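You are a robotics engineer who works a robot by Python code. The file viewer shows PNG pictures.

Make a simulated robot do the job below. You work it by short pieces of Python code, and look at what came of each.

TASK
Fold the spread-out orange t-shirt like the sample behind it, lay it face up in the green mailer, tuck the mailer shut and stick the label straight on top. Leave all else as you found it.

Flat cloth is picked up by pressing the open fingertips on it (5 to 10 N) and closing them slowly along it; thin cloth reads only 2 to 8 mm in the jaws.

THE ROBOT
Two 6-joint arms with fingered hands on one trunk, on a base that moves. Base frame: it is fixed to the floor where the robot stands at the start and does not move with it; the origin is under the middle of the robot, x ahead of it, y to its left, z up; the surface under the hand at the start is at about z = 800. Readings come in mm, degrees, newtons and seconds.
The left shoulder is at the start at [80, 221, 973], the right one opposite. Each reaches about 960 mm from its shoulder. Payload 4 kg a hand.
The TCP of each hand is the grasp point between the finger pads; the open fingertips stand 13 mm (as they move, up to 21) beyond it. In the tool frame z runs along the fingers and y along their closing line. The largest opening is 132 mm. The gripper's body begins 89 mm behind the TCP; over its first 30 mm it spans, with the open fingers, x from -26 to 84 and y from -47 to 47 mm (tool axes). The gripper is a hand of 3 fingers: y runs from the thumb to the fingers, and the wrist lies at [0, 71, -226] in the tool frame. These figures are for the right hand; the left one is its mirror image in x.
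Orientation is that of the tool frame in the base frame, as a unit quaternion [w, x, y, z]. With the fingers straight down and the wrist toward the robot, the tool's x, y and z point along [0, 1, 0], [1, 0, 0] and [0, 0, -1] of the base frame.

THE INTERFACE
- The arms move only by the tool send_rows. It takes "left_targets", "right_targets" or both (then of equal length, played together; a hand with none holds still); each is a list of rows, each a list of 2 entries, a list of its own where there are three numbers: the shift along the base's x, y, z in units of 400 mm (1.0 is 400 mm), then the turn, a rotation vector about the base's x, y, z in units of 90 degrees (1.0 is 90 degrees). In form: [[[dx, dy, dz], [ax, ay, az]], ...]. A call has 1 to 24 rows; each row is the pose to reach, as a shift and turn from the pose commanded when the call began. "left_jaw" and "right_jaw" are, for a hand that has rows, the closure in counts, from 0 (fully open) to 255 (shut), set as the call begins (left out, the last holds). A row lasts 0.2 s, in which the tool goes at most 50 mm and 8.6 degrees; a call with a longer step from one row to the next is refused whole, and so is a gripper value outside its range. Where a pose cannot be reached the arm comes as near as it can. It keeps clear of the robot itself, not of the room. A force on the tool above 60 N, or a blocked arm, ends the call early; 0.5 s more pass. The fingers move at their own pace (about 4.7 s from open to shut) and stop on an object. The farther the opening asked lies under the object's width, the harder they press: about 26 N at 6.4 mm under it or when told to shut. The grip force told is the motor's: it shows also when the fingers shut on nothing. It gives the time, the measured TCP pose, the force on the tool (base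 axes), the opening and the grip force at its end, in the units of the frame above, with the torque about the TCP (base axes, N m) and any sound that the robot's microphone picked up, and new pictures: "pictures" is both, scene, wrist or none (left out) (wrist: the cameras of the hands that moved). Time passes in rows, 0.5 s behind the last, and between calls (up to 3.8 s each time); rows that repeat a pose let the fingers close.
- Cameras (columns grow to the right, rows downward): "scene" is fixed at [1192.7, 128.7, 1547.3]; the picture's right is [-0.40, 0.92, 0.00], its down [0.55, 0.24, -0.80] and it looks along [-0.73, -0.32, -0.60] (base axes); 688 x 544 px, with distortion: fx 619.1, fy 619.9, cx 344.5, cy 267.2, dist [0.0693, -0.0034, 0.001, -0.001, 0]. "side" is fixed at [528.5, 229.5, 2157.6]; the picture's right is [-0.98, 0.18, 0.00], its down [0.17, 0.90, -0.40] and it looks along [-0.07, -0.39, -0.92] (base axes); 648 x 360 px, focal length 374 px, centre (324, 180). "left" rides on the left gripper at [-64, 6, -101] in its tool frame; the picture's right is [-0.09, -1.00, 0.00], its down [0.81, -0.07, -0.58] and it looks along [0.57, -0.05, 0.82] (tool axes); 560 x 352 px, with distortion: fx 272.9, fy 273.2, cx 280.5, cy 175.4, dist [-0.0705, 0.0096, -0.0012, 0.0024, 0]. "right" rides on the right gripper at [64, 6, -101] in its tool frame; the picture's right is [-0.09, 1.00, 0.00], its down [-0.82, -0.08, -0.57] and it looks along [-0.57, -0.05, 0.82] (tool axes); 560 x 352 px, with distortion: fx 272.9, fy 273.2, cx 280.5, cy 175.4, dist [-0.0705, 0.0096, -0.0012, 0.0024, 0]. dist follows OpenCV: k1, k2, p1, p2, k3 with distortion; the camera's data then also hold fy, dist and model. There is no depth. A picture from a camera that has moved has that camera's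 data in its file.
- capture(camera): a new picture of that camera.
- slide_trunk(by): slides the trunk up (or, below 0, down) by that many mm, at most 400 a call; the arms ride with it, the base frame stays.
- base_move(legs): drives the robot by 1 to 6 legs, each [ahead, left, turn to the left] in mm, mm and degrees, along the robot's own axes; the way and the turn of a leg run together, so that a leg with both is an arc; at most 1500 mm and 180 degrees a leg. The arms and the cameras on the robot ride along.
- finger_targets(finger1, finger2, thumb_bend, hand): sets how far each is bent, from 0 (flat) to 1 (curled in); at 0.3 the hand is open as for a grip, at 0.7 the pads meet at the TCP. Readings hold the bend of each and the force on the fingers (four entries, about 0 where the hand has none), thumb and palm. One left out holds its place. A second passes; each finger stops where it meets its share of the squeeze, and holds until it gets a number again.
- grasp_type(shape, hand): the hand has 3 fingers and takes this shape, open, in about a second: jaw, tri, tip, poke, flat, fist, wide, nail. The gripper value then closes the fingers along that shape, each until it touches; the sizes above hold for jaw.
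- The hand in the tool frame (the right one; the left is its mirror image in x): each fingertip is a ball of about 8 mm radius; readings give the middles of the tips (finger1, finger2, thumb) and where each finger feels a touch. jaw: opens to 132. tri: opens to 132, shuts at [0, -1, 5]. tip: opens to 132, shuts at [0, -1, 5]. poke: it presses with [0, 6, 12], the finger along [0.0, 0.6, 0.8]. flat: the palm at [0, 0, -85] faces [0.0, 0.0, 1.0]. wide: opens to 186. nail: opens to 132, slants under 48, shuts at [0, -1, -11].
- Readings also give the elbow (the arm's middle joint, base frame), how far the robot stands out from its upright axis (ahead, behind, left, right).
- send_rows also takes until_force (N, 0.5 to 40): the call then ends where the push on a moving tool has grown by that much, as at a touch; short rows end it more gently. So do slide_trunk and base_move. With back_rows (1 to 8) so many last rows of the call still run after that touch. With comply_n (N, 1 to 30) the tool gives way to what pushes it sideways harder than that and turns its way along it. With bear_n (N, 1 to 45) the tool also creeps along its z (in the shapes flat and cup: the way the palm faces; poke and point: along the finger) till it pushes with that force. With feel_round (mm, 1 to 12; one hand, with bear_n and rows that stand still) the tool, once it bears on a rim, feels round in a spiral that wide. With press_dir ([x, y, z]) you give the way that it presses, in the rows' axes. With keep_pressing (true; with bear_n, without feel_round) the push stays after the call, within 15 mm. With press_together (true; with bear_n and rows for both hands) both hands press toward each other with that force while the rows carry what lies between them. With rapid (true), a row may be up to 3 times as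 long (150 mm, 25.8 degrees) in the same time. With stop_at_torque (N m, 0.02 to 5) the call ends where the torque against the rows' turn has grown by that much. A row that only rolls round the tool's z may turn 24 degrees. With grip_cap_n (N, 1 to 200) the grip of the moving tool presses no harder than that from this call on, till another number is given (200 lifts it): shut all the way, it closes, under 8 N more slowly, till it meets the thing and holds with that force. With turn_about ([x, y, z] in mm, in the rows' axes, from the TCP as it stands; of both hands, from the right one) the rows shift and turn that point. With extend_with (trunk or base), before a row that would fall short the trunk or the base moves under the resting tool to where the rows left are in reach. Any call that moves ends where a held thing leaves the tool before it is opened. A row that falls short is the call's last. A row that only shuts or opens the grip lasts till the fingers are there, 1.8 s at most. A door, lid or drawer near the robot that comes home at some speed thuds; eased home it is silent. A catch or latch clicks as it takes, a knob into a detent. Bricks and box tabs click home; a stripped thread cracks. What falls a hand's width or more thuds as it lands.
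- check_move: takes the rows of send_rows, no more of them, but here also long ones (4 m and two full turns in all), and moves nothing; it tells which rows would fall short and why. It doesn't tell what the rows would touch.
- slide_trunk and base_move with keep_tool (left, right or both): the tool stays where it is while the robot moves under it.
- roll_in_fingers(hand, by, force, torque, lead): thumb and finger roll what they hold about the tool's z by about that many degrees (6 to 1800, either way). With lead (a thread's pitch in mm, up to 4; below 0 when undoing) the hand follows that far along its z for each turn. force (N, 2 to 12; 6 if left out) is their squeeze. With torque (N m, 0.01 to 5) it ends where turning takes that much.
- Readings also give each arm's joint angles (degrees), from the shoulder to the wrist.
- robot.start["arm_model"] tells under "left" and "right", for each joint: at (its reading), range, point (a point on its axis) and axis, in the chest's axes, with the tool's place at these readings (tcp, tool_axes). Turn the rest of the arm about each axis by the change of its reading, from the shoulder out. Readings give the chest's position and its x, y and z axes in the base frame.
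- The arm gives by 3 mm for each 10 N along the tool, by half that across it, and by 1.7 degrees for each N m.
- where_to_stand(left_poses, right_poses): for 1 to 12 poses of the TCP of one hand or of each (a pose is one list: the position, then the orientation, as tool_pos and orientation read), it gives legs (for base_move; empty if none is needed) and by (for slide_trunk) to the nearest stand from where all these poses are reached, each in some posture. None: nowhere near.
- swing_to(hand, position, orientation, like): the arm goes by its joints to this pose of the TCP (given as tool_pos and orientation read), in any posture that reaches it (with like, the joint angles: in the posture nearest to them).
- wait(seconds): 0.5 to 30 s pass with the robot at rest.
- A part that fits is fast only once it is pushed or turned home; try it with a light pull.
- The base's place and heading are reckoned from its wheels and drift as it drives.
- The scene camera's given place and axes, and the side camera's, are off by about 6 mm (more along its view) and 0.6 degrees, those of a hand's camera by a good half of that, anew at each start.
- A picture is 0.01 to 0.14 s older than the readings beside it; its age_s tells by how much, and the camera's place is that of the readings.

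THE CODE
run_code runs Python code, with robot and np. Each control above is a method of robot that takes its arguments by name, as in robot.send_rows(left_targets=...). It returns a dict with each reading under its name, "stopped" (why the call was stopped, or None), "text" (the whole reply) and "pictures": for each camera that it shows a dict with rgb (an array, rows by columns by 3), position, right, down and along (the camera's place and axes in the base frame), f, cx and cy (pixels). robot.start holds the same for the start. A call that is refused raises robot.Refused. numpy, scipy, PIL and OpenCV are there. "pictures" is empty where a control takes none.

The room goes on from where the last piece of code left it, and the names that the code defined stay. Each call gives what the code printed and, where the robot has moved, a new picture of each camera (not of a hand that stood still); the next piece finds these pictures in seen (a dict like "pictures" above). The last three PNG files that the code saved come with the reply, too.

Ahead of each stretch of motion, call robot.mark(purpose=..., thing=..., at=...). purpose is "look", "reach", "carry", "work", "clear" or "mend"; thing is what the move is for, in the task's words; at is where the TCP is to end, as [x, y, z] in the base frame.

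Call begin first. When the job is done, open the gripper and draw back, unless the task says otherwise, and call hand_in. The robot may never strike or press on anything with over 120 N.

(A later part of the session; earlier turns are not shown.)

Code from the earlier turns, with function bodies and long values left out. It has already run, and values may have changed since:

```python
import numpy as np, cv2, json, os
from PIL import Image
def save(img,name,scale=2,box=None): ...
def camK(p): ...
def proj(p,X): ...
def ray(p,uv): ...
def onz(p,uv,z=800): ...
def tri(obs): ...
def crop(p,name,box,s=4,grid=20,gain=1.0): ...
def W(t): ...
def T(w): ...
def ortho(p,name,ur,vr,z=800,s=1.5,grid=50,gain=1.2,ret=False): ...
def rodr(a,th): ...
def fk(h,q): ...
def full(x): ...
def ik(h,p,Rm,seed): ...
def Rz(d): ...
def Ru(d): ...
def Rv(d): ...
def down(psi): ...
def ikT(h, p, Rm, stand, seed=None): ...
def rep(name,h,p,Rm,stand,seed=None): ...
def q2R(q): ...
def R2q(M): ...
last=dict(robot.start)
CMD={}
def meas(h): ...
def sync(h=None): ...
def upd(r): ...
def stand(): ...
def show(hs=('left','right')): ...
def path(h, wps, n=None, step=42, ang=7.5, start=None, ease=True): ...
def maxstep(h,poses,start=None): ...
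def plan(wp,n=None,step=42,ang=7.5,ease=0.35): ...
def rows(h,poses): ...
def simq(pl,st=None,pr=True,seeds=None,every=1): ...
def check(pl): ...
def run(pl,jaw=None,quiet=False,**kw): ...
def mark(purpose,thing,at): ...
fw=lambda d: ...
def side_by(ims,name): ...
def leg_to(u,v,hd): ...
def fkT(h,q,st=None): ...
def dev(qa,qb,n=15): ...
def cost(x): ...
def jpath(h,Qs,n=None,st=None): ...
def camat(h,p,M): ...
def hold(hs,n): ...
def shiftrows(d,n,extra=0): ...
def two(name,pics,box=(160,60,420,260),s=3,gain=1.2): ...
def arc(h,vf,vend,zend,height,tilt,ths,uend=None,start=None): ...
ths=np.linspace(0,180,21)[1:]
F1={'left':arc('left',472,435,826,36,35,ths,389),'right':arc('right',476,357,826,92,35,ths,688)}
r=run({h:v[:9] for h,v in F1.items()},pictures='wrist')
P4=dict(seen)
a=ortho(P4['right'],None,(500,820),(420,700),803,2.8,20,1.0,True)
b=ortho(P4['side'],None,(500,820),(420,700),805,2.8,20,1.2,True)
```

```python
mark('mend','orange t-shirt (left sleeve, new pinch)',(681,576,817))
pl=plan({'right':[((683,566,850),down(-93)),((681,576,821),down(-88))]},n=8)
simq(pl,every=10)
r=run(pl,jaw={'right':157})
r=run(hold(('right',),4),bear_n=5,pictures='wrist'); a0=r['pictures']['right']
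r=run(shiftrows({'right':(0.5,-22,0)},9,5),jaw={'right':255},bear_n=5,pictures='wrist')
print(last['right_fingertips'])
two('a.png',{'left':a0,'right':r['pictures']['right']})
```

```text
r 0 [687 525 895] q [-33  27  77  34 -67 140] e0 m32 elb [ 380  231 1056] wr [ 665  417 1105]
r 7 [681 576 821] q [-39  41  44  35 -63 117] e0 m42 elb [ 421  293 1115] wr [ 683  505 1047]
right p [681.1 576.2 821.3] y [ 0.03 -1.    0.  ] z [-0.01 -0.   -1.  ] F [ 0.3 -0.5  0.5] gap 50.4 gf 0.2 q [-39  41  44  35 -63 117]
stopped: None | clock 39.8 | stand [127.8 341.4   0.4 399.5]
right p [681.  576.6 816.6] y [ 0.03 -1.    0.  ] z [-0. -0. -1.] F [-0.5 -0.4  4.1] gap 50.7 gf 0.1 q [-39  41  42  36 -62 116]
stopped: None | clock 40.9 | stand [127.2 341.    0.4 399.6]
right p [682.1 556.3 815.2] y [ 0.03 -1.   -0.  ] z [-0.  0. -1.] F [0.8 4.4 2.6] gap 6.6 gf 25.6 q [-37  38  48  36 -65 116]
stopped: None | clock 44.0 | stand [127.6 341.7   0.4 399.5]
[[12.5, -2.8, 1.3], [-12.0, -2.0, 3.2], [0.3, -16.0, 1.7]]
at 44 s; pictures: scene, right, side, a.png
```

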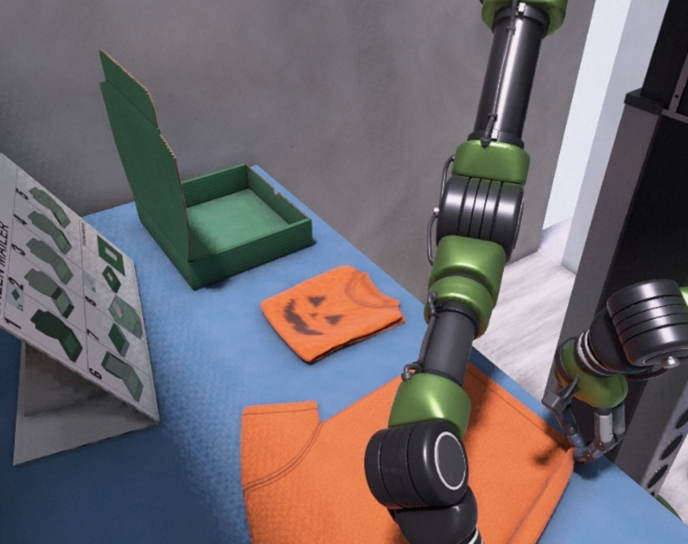

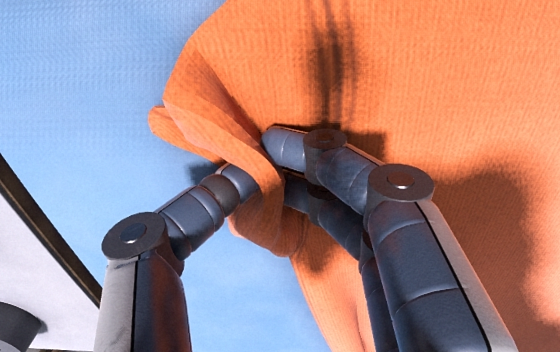

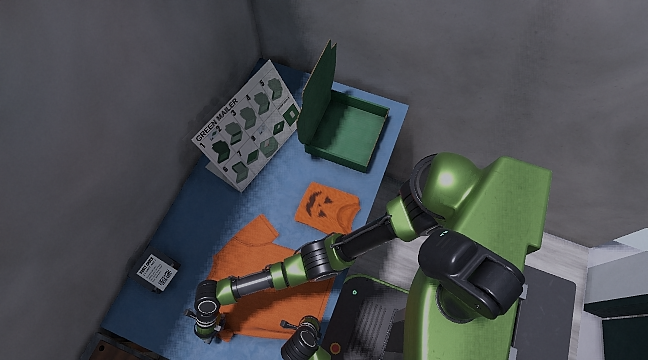

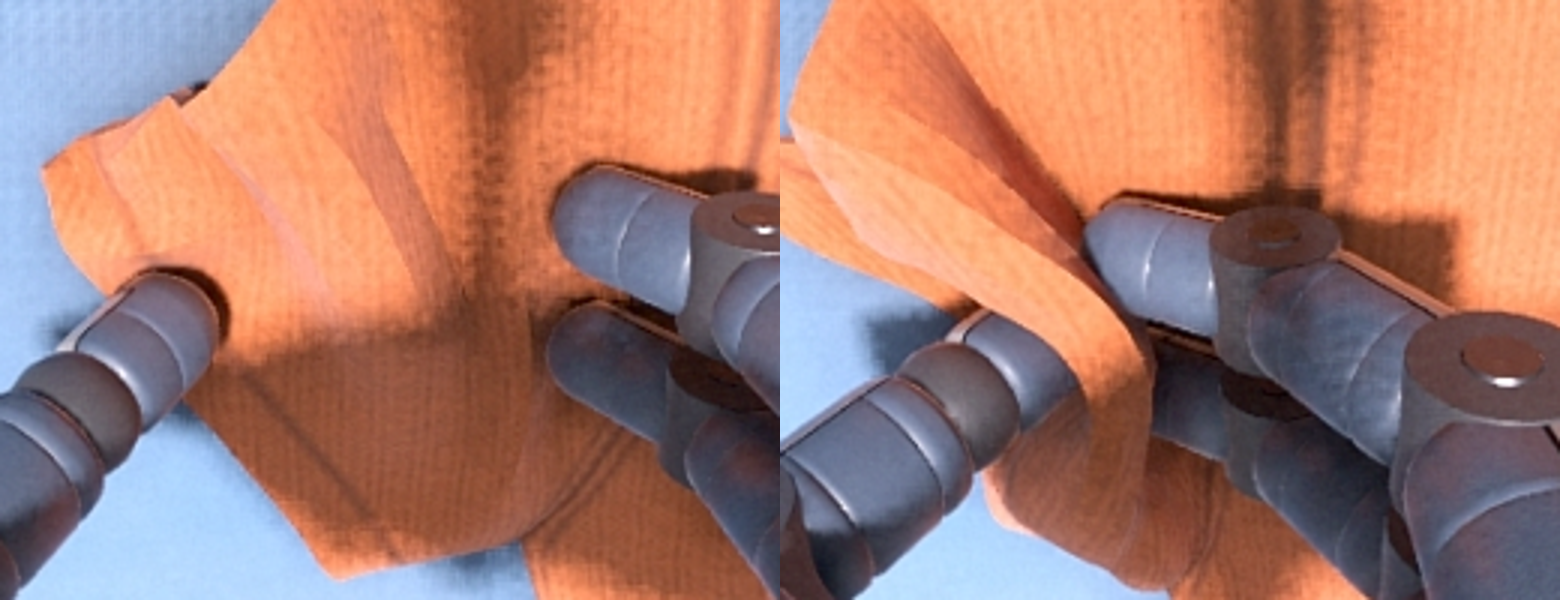

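```python
P5=dict(seen)
a=ortho(P5['side'],None,(320,860),(100,660),805,1.45,50,1.2,True)
b=ortho(P5['scene'],None,(320,860),(100,660),807,1.45,50,1.0,True)
side_by([a,b],'a.png')
ortho(P5['right'],'b.png',(500,820),(420,700),803,2.8,20,1.0)
```

```text
at 44 s; pictures: a.png, b.png
```

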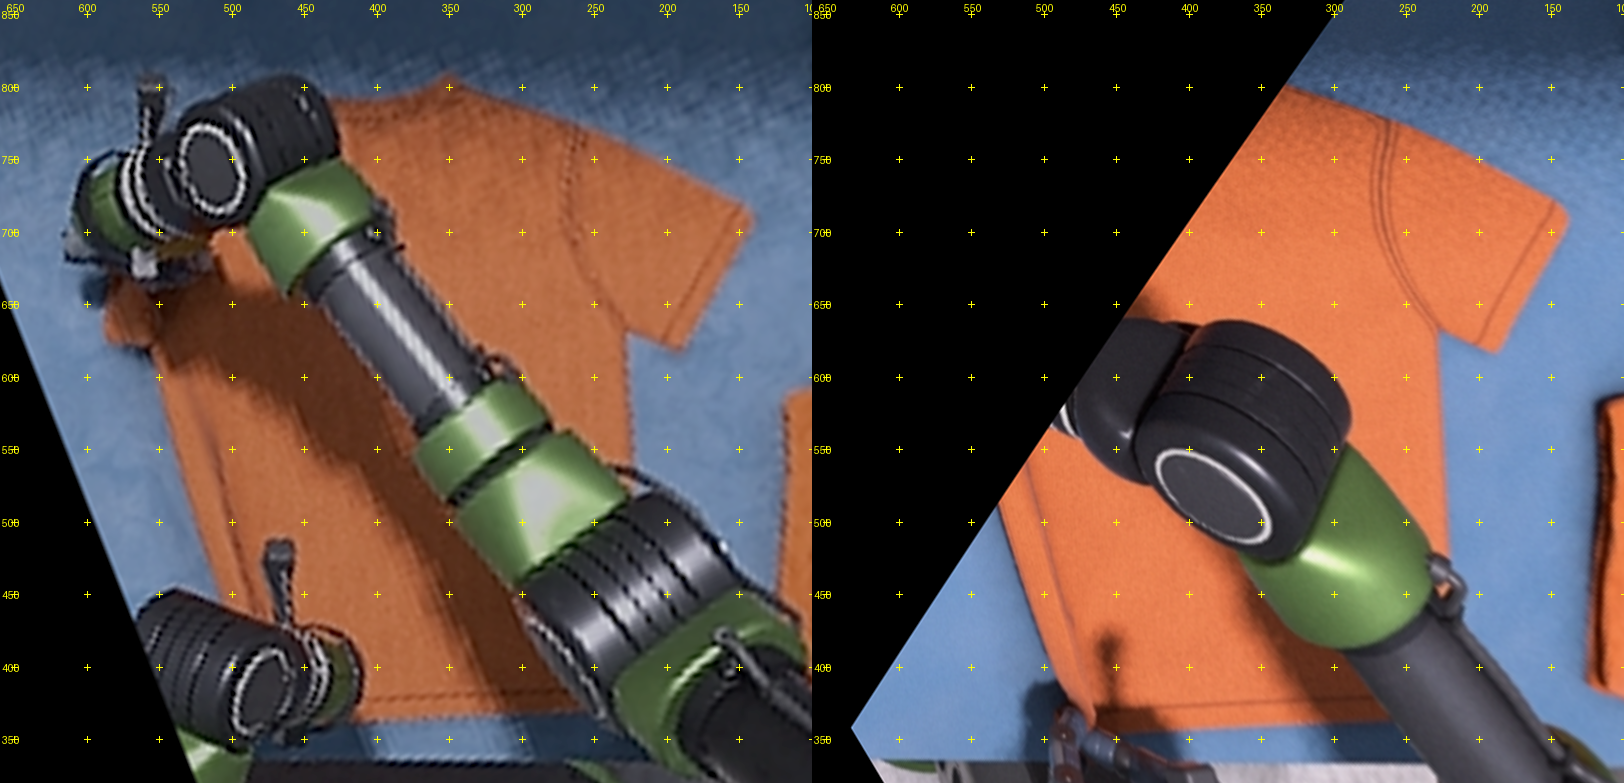

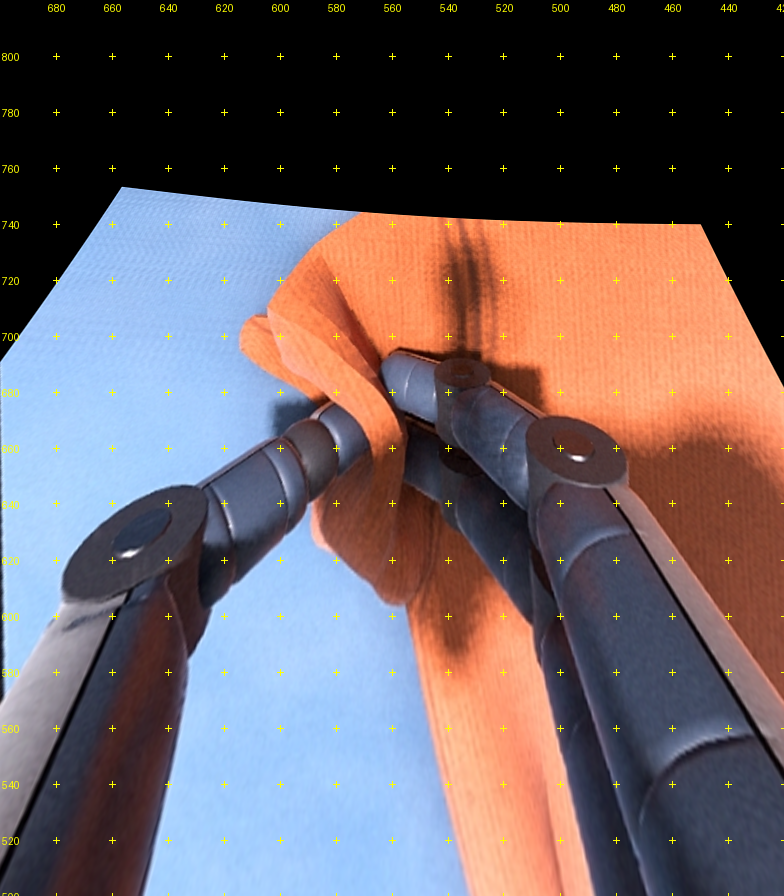

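```python
sync()
ths=np.linspace(0,180,19)[1:]
Rr=arc('right',484,393,827,70,35,ths,688)
thl=62+(180-62)*np.clip((ths-25)/155,0,1)**1.15
Lp=arc('left',470,433,826,36,35,thl,390,start=(np.array([388.4,504.4,815.5]),down(90)))
F1={'left':Lp,'right':Rr}
print([maxstep(h,v) for h,v in F1.items()], Lp[0][0])
mark('work','orange t-shirt (fold left side in)',Rr[-1][0])
r=run(F1,pictures='wrist')
two('a.png',r['pictures'],(100,20,460,300),2.2)
def top(name,pics=None,ur=(320,860),vr=(100,660),z=807,s=1.45):
    pics=pics or {k:robot.capture(camera=k)['pictures'][k] for k in('side','scene')}
    side_by([ortho(pics['side'],None,ur,vr,z-2,s,50,1.2,True),ortho(pics['scene'],None,ur,vr,z,s,50,1.0,True)],name)
top('b.png')
```

```text
[np.float64(0.2004659685444362), np.float64(0.2931960287590935)] [388.82442275 485.46013479 850.07138764]
left p [389.8 433.3 826.3] y [0.   0.82 0.57] z [-0.    0.57 -0.82] F [ 0.7 -0.2 -0.1] gap 0.0 gf 25.7 q [ -48  -16  120    3 -101  138]
right p [686.1 395.5 823.4] y [ 0.04 -0.82 -0.57] z [-0.    0.57 -0.82] F [-0.3 13.3 -3.5] gap 1.8 gf 25.4 q [-10  17  69  75 -80  87]
stopped: None | clock 48.3 | stand [128.2 341.8   0.4 399.6]
at 49 s; pictures: scene, right, left, side, a.png, b.png
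```

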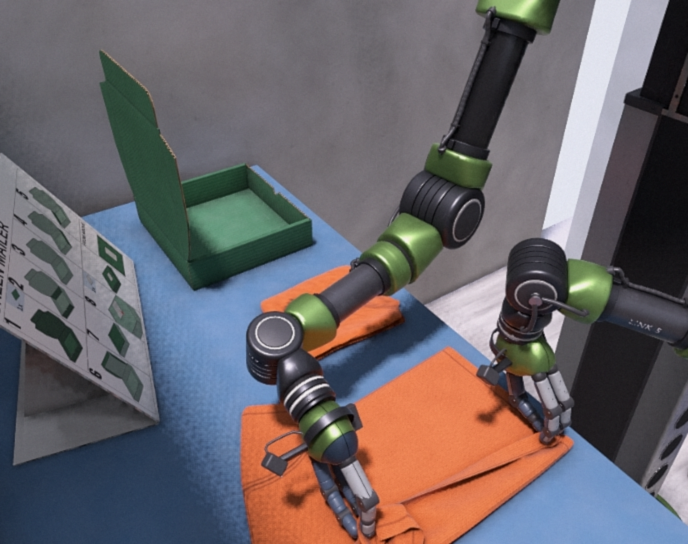

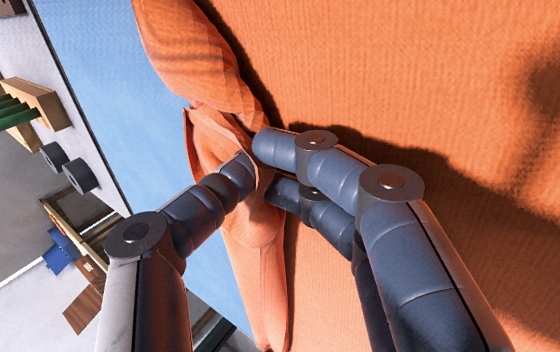

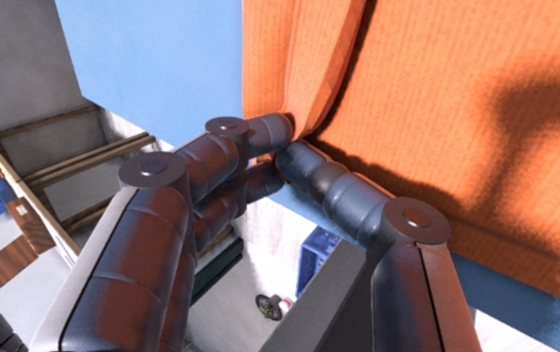

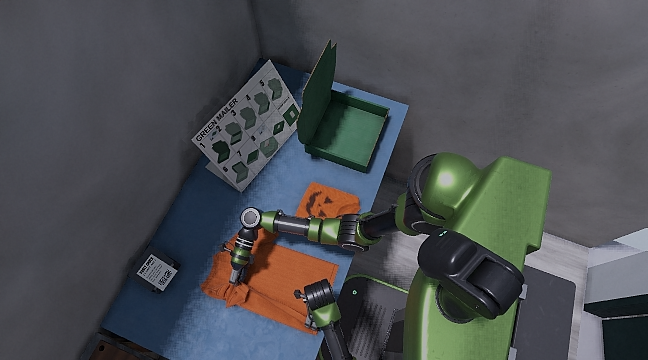

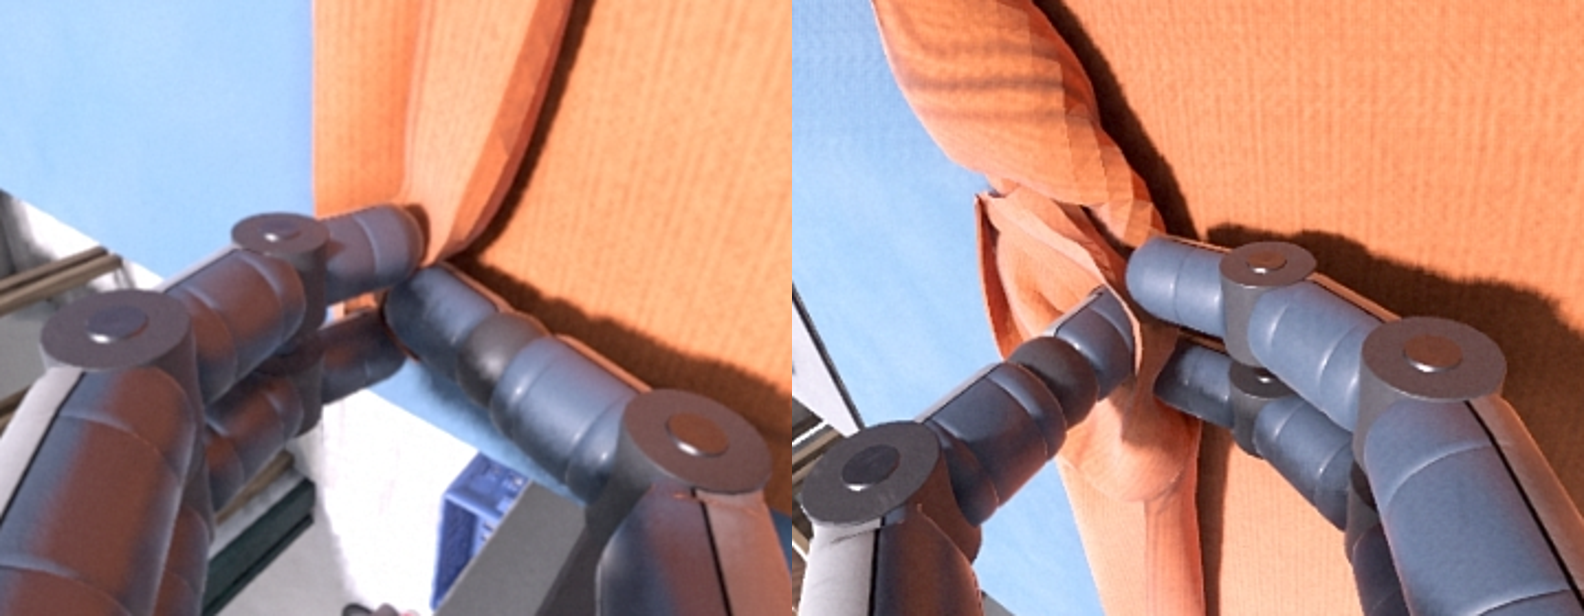

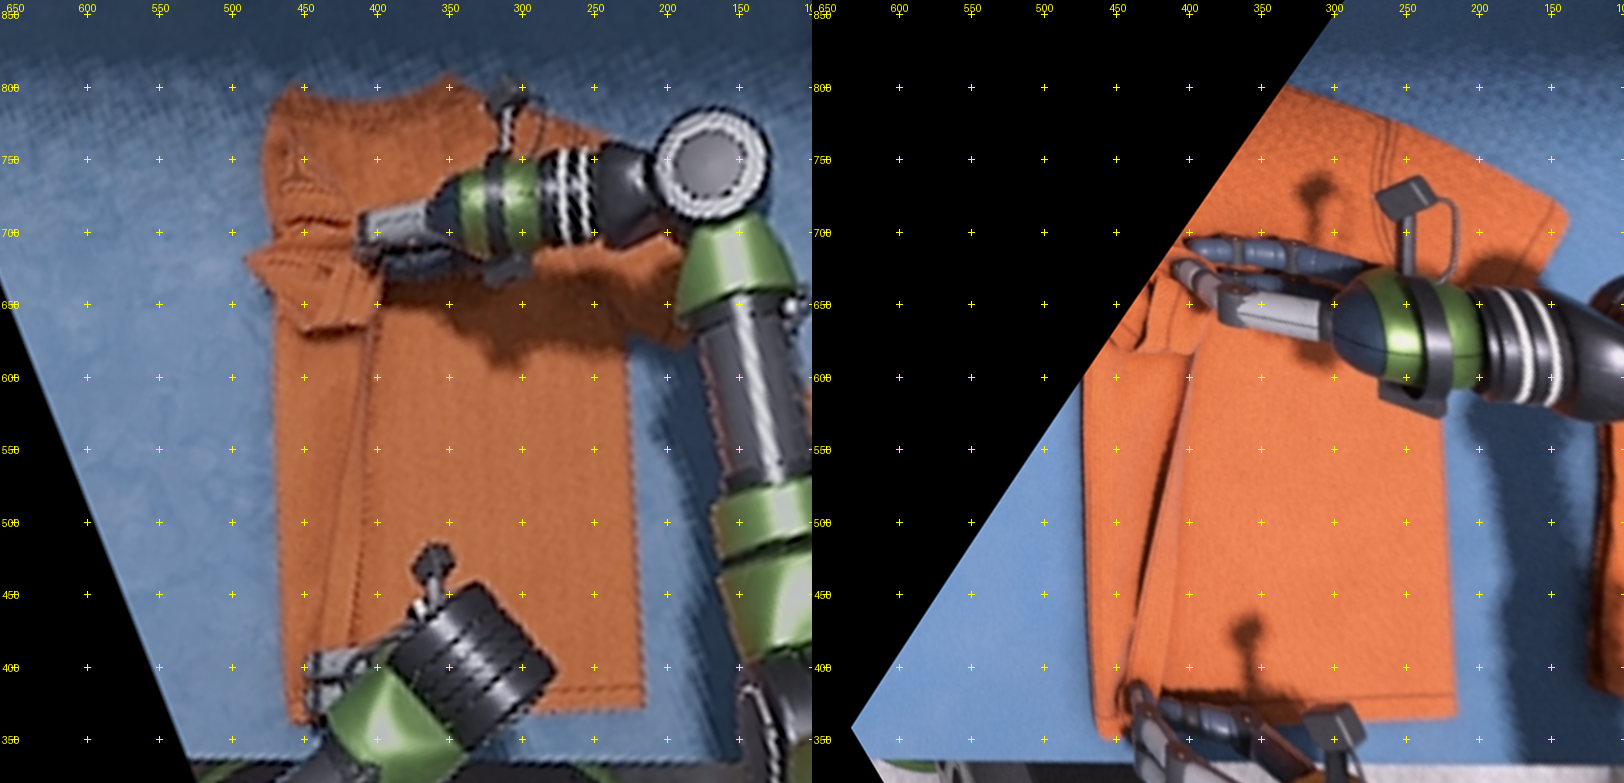

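```python
P6=dict(seen)
print(last['text'])
crop(P6['right'],'a.png',(110,0,350,280),4.5,20,1.1)
crop(P6['scene'],'b.png',(290,400,600,544),5,20,1.0)
```

```text
clock: 48.3
left_tool_pos: [560.2, 160.9, 826.3]
left_orientation: [0.081, 0.264, 0.916, 0.29]
left_force: [0.5, -0.5, -0.1]
left_torque: [0.05, 0.01, 0.05]
left_finger_gap: 0.0
left_grasp_force: 25.7
left_shape: jaw
left_bend: [0.72, 0.72, 0.72]
left_finger forces: [0.0, 0.0, 0.1, 0.0, 0.1, 0.1]
left_fingertips: [[-12.3, 2.4, 5.2], [11.3, 2.9, 4.7], [-0.1, -8.0, 3.5]]
left_joint angles: [-48.1, -16.4, 0.0, 120.4, 3.4, -100.6, 138.3]
left_elbow: [459.0, 435.0, 1002.0]
right_tool_pos: [791.4, -28.2, 823.4]
right_orientation: [-0.287, 0.922, -0.245, 0.087]
right_force: [6.8, 11.4, -3.5]
right_torque: [-0.1, 0.02, 0.05]
right_finger_gap: 1.8
right_grasp_force: 25.4
right_shape: jaw
right_bend: [0.76, 0.76, 0.64]
right_finger forces: [0.0, 0.1, 0.1, 0.1, 0.1, 0.1]
right_fingertips: [[12.0, -5.8, 2.5], [-11.8, -5.5, 1.9], [-0.3, -16.1, 3.8]]
right_joint angles: [-10.0, 17.4, 0.0, 68.8, 75.4, -80.5, 87.2]
right_elbow: [378.0, -64.0, 1026.0]
left joints allow a turn about the tool's z of: [20.0, -30.0]
right joints allow a turn about the tool's z of: [70.0, -70.0]
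trunk travel left (down, up): [-625.0, 215.0]
robot x, y, heading: [285.7, 220.3, -31.7]
stands out: [650.0, 290.0, 350.0, 300.0]
chest position: [291.3, 221.0, 1376.3]
chest axes: [[0.8514, -0.5246, -0.0021], [0.5246, 0.8514, -0.0015], [0.0025, 0.0002, 1.0]]
at 49 s; pictures: a.png, b.png
```

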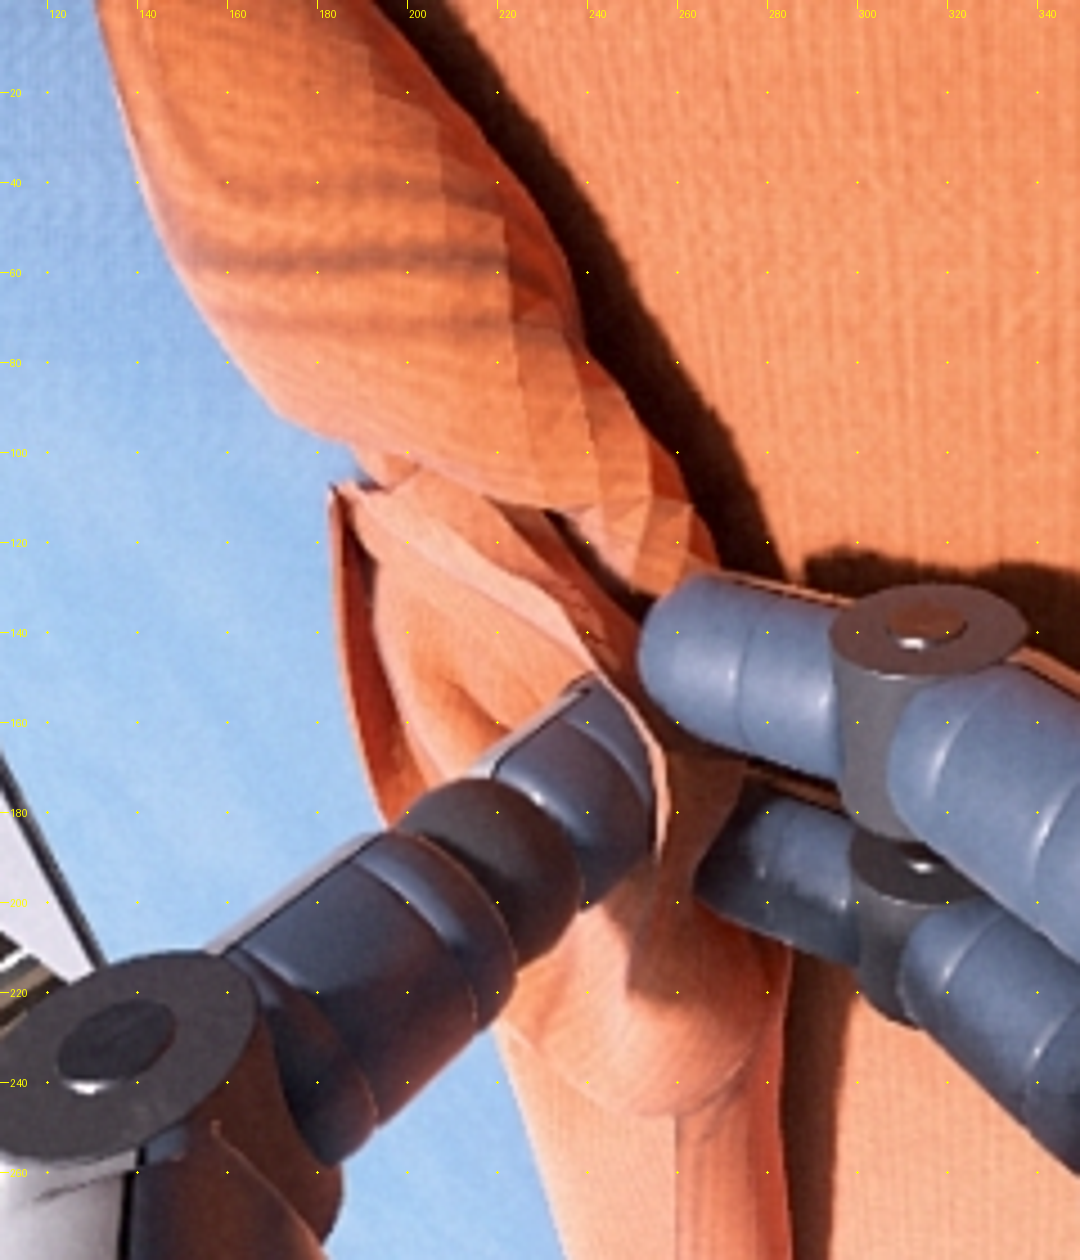

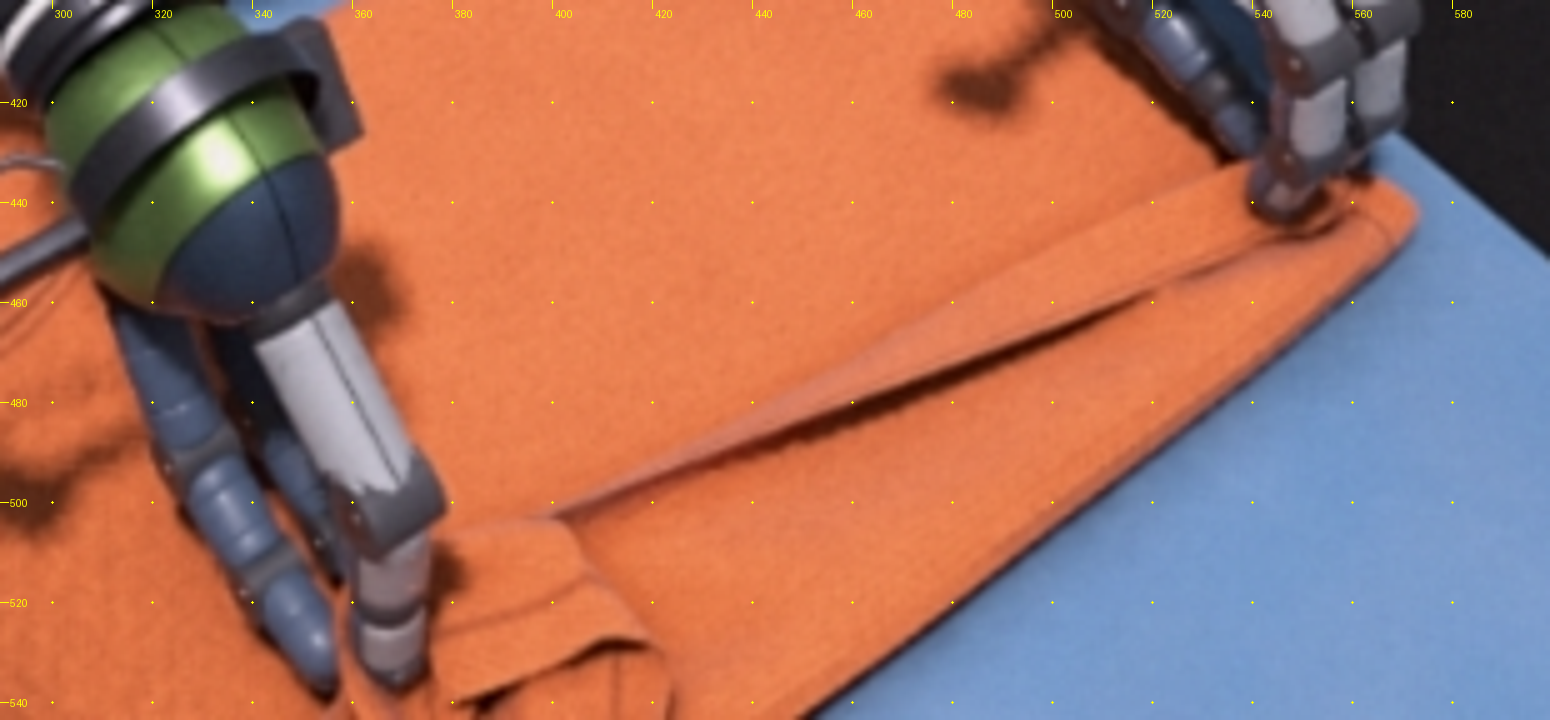

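```python
crop(P6['side'],'a.png',(195,250,275,320),14,5,1.2)
uv=proj(P6['side'],W([681,490,805])); print(uv)
X,e=tri([(P6['side'],uv),(P6['right'],(183,106))]); print(T(X).round(1),e)
for z in(795,800,805,815): print(z,T(onz(P6['right'],(183,106),z)).round())
print(proj(P6['left'],X))
```

```text
[226.35631495 306.68657331]
[685.3 491.4 797.7] [2.6, 2.6]
795 [685. 498. 795.]
800 [689. 490. 800.]
805 [692. 482. 805.]
815 [698. 467. 815.]
[-10000. -10000.]
at 49 s; pictures: a.png
```

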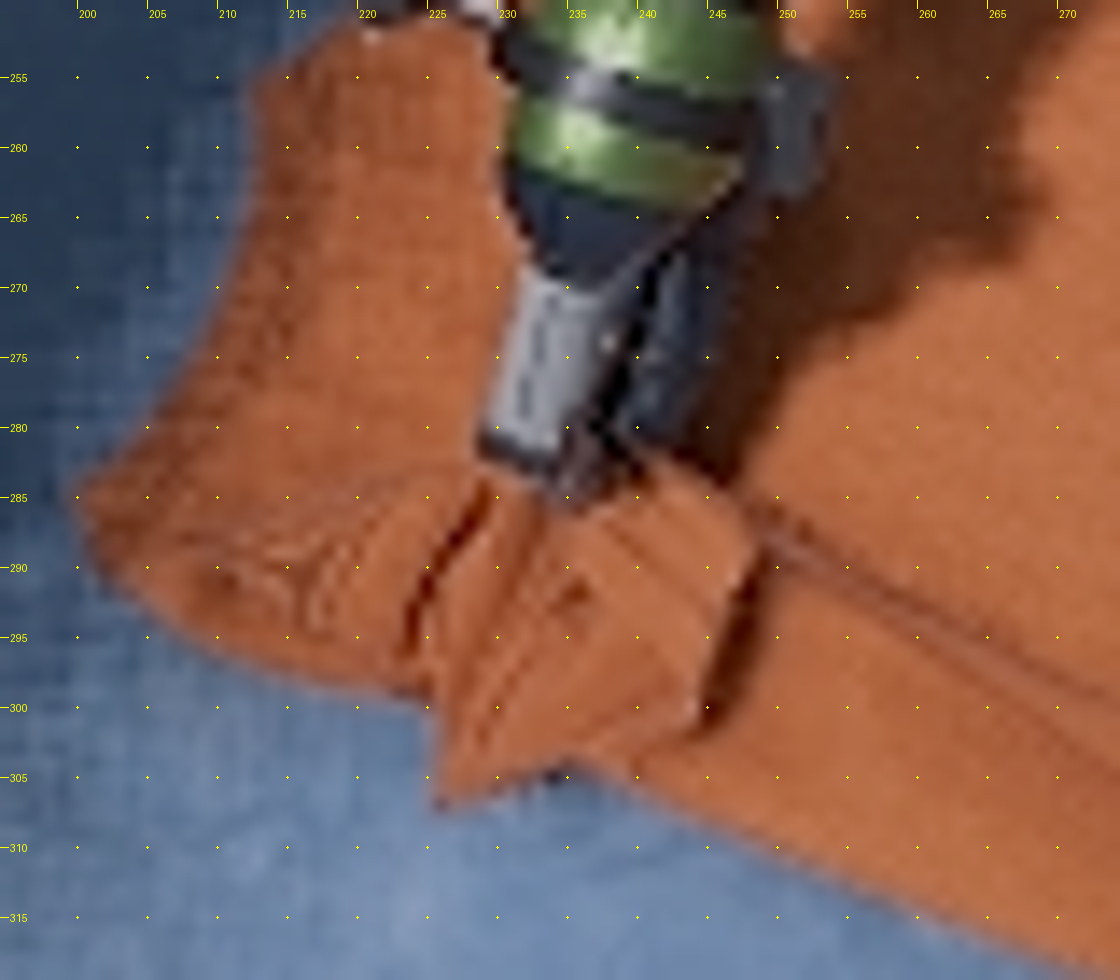

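```python
r=upd(robot.wait(seconds=1.5)); show(); print(last.get('right_mean force'))
c=robot.capture(camera='right')['pictures']['right']
two('a.png',{'left':P6['right'],'right':c},(110,0,350,280),3.2,1.1)
```

```text
left p [389.7 433.6 826.3] y [0.   0.82 0.57] z [-0.    0.57 -0.82] F [ 0.2 -0.3  0. ] gap 0.0 gf 25.8 q [ -48  -16  120    3 -101  138]
right p [686.1 395.6 823.4] y [ 0.04 -0.82 -0.57] z [-0.    0.57 -0.82] F [-0.4 13.2 -3.4] gap 1.8 gf 26.1 q [-10  17  69  76 -80  87]
stopped: None | clock 50.1 | stand [128.2 341.9   0.4 399.5]
[6.74, 11.41, -3.34]
at 50 s; pictures: scene, side, a.png
```

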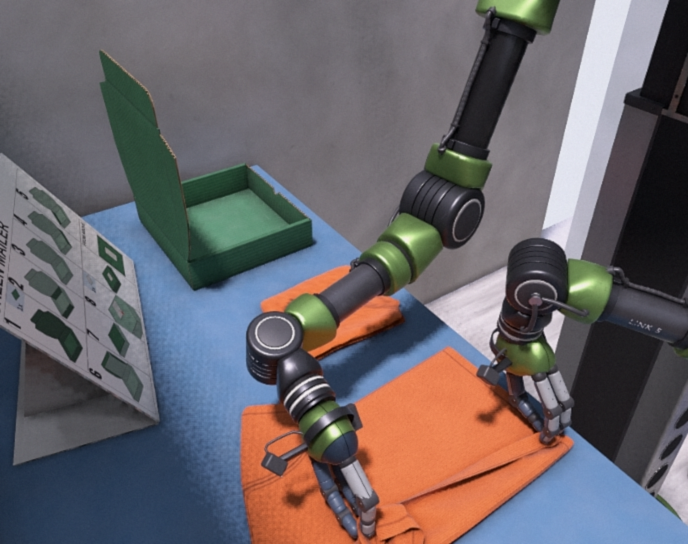

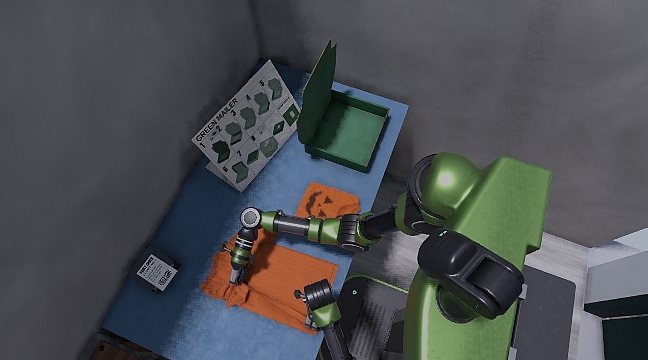

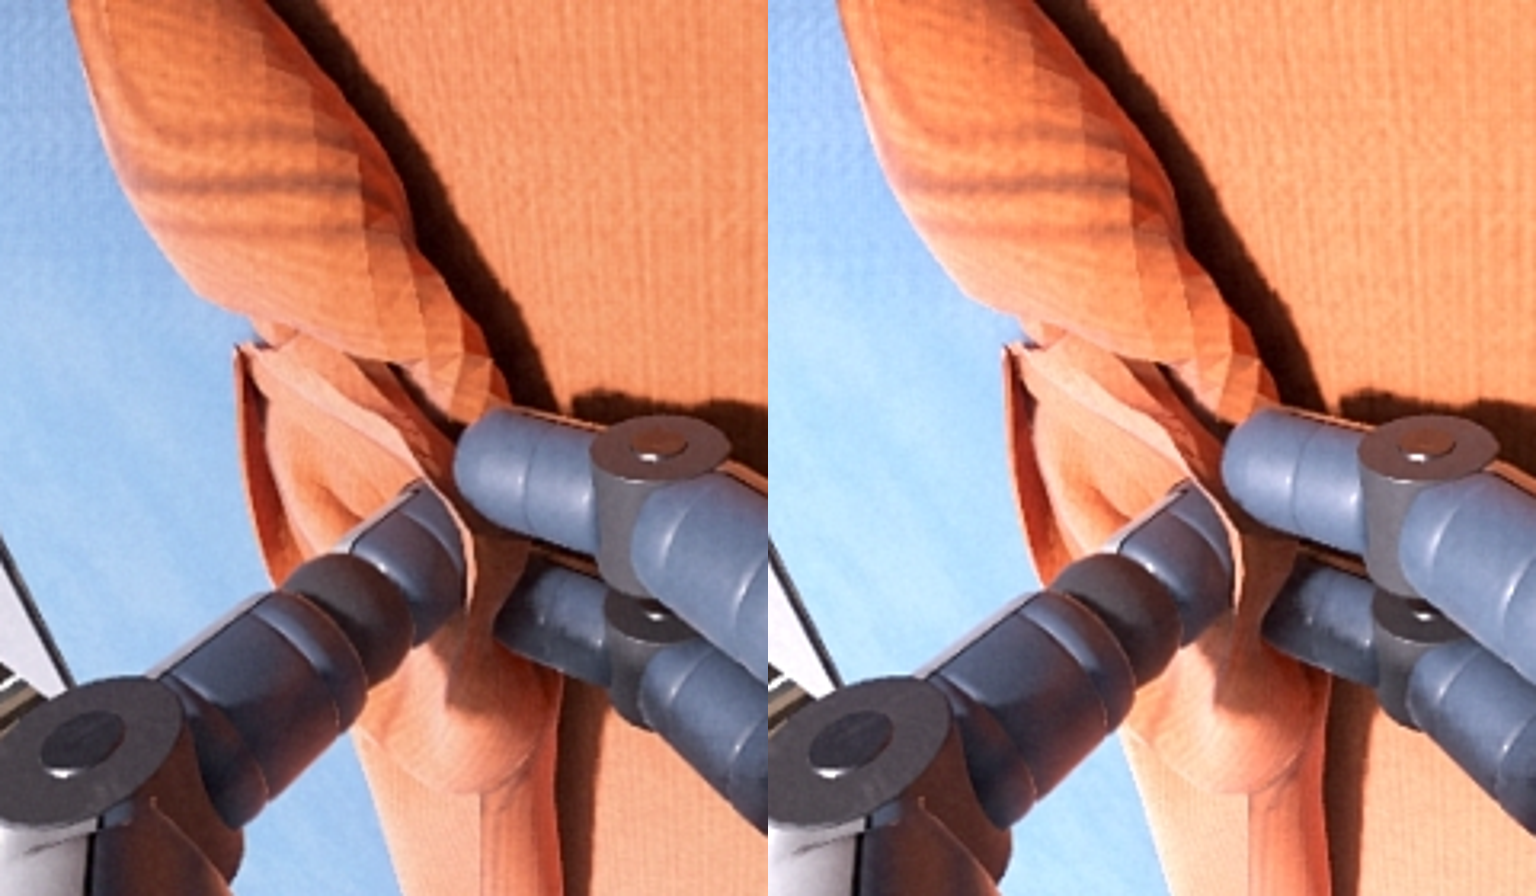

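```python
mark('mend','orange t-shirt (snagged sleeve tip)',(687,470,900))
pl=plan({'right':[((687,425,845),Ru(27)@down(-88)),((687,462,856),Ru(15)@down(-88))]},n=8)
r=run(pl,pictures='wrist'); a0=r['pictures']['right']
two('a.png',r['pictures'],(60,0,400,300),3,1.1)
```

```text
right p [685.9 459.3 854. ] y [ 0.03 -0.97 -0.25] z [ 0.    0.25 -0.97] F [-0.1  0.2 -0.4] gap 1.8 gf 25.8 q [-24  23  76  51 -77 109]
stopped: None | clock 52.3 | stand [127.8 340.4   0.4 399.5]
at 52 s; pictures: scene, right, side, a.png
```

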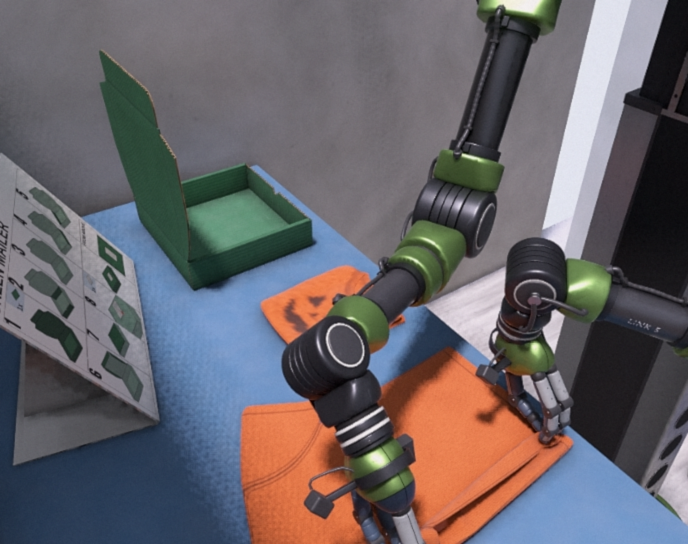

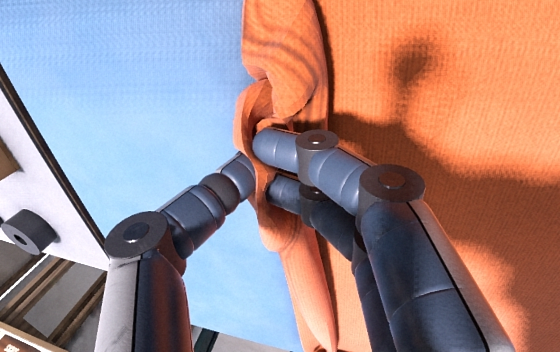

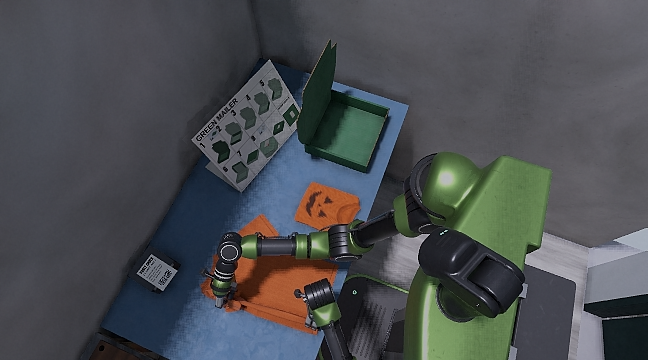

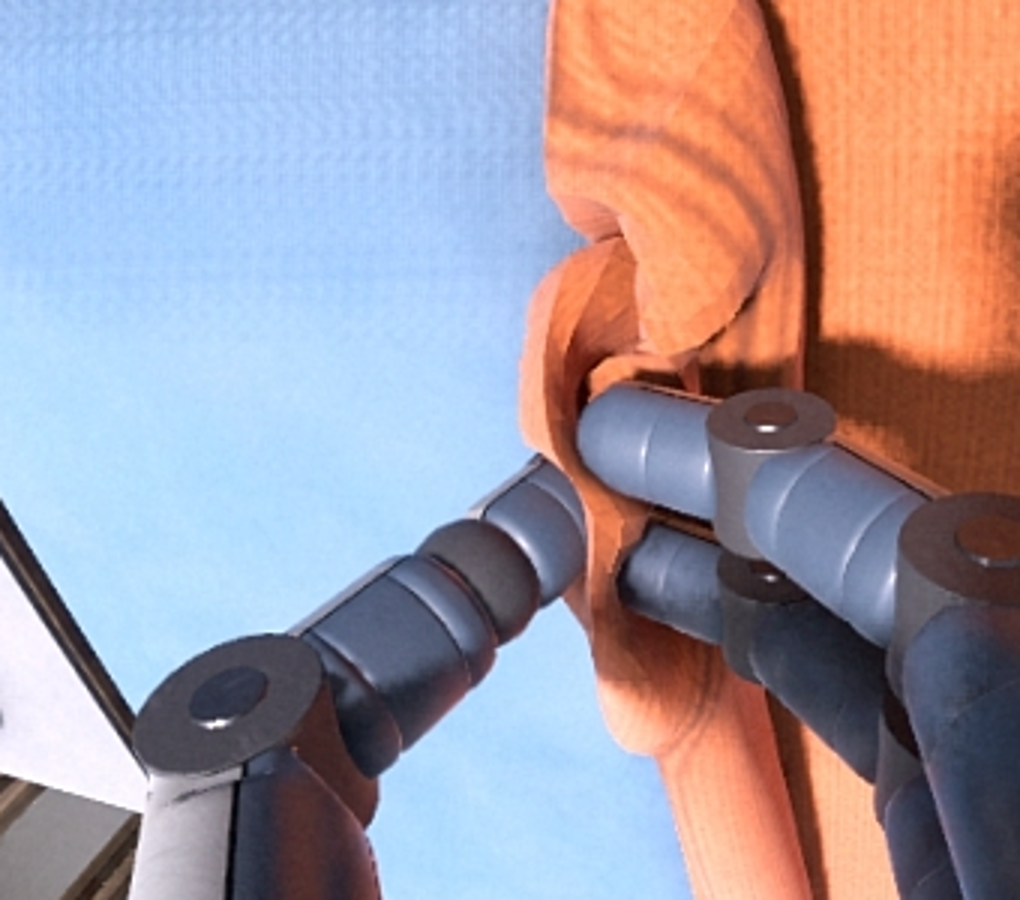

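```python
pl=plan({'right':[((687,474,912),Ru(15)@down(-88))]},n=8,ease=0)
r=run(pl,until_force=14,pictures='wrist')
two('a.png',r['pictures'],(60,0,400,300),3,1.1)
```

```text
right p [685.4 469.2 889.7] y [ 0.03 -0.97 -0.25] z [ 0.    0.25 -0.97] F [ -0.3   1.7 -10.5] gap 1.2 gf 25.6 q [-25  24  80  49 -80 114]
stopped: stopped in row 8 (right hand): the force on the tool changed by as much as was asked; the commanded pose now lies on the row's line, as far along as the tool got | clock 55.0 | stand [128.7 340.7   0.4 399.5]
at 55 s; pictures: scene, right, side, a.png
```

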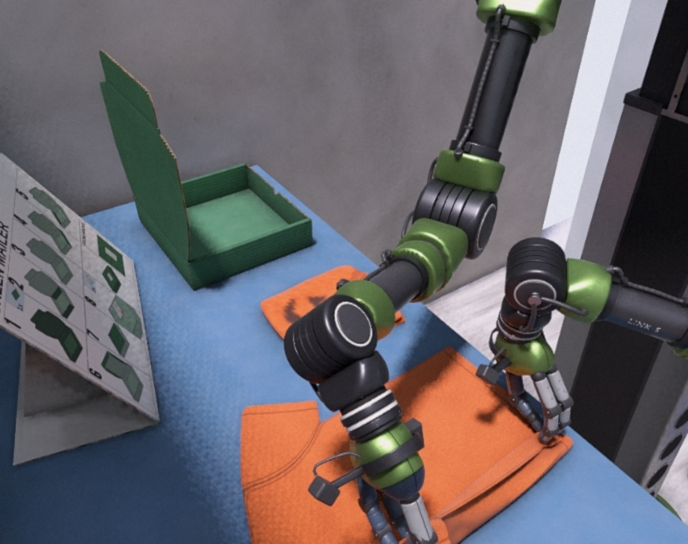

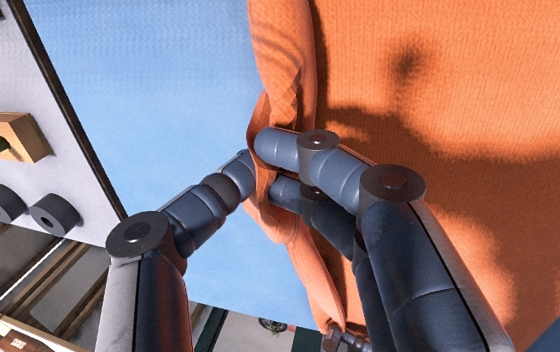

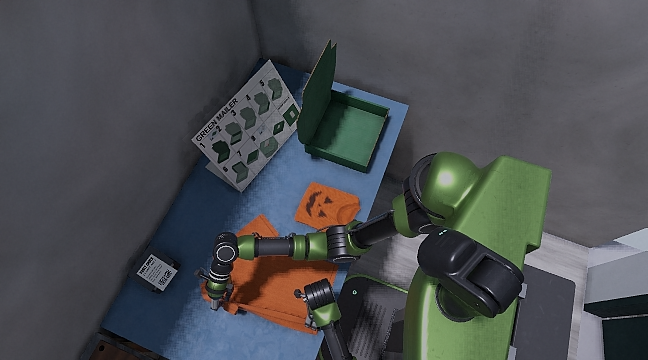

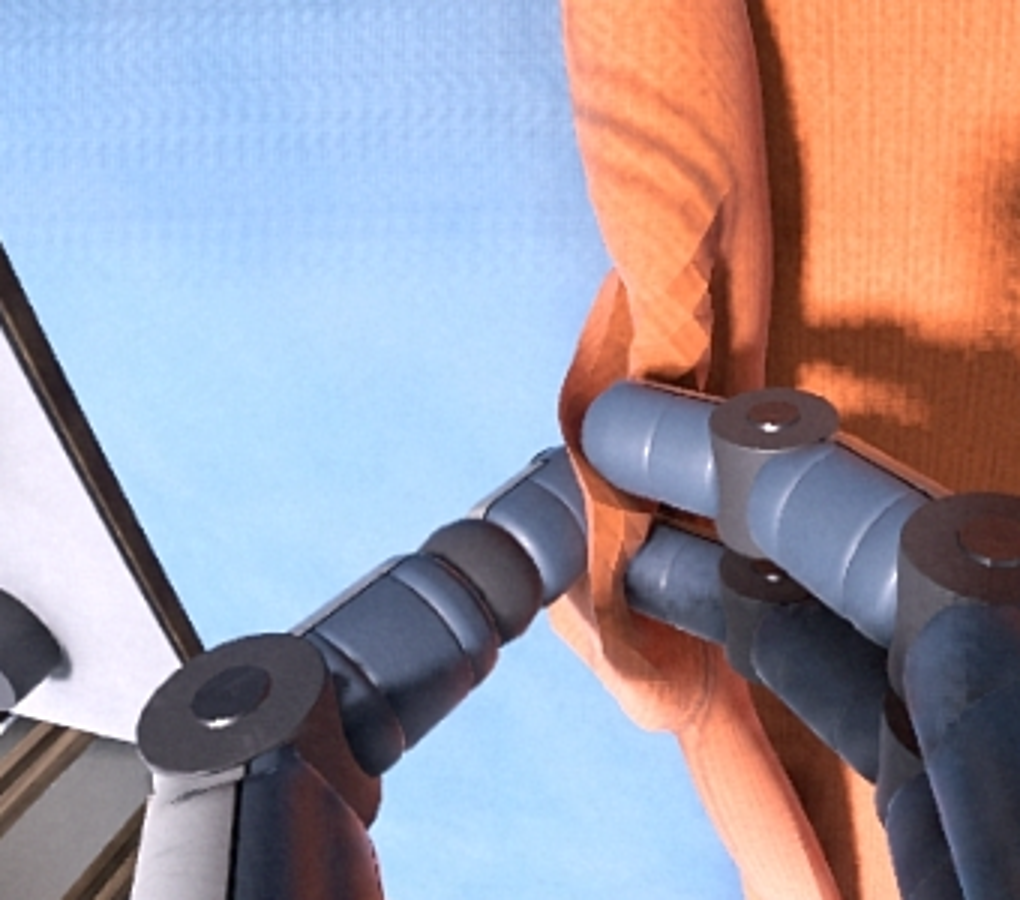

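```python
c=r['pictures']['right']; print(T(onz(c,(265,91),800)).round())
pl=plan({'right':[((686,474,925),Ru(15)@down(-88))]},n=8,ease=0)
r=run(pl,until_force=15,pictures='wrist')
two('a.png',r['pictures'],(60,0,400,300),3,1.1)
```

```text
[688. 503. 800.]
right p [685.3 469.7 895.5] y [ 0.03 -0.97 -0.25] z [-0.01  0.25 -0.97] F [ -1.    2.9 -14.8] gap 0.0 gf 26.5 q [-25  24  80  49 -80 115]
stopped: stopped in row 6 (right hand): the force on the tool changed by as much as was asked; the commanded pose now lies on the row's line, as far along as the tool got | clock 57.4 | stand [129.2 341.    0.4 399.6]
at 57 s; pictures: scene, right, side, a.png
```

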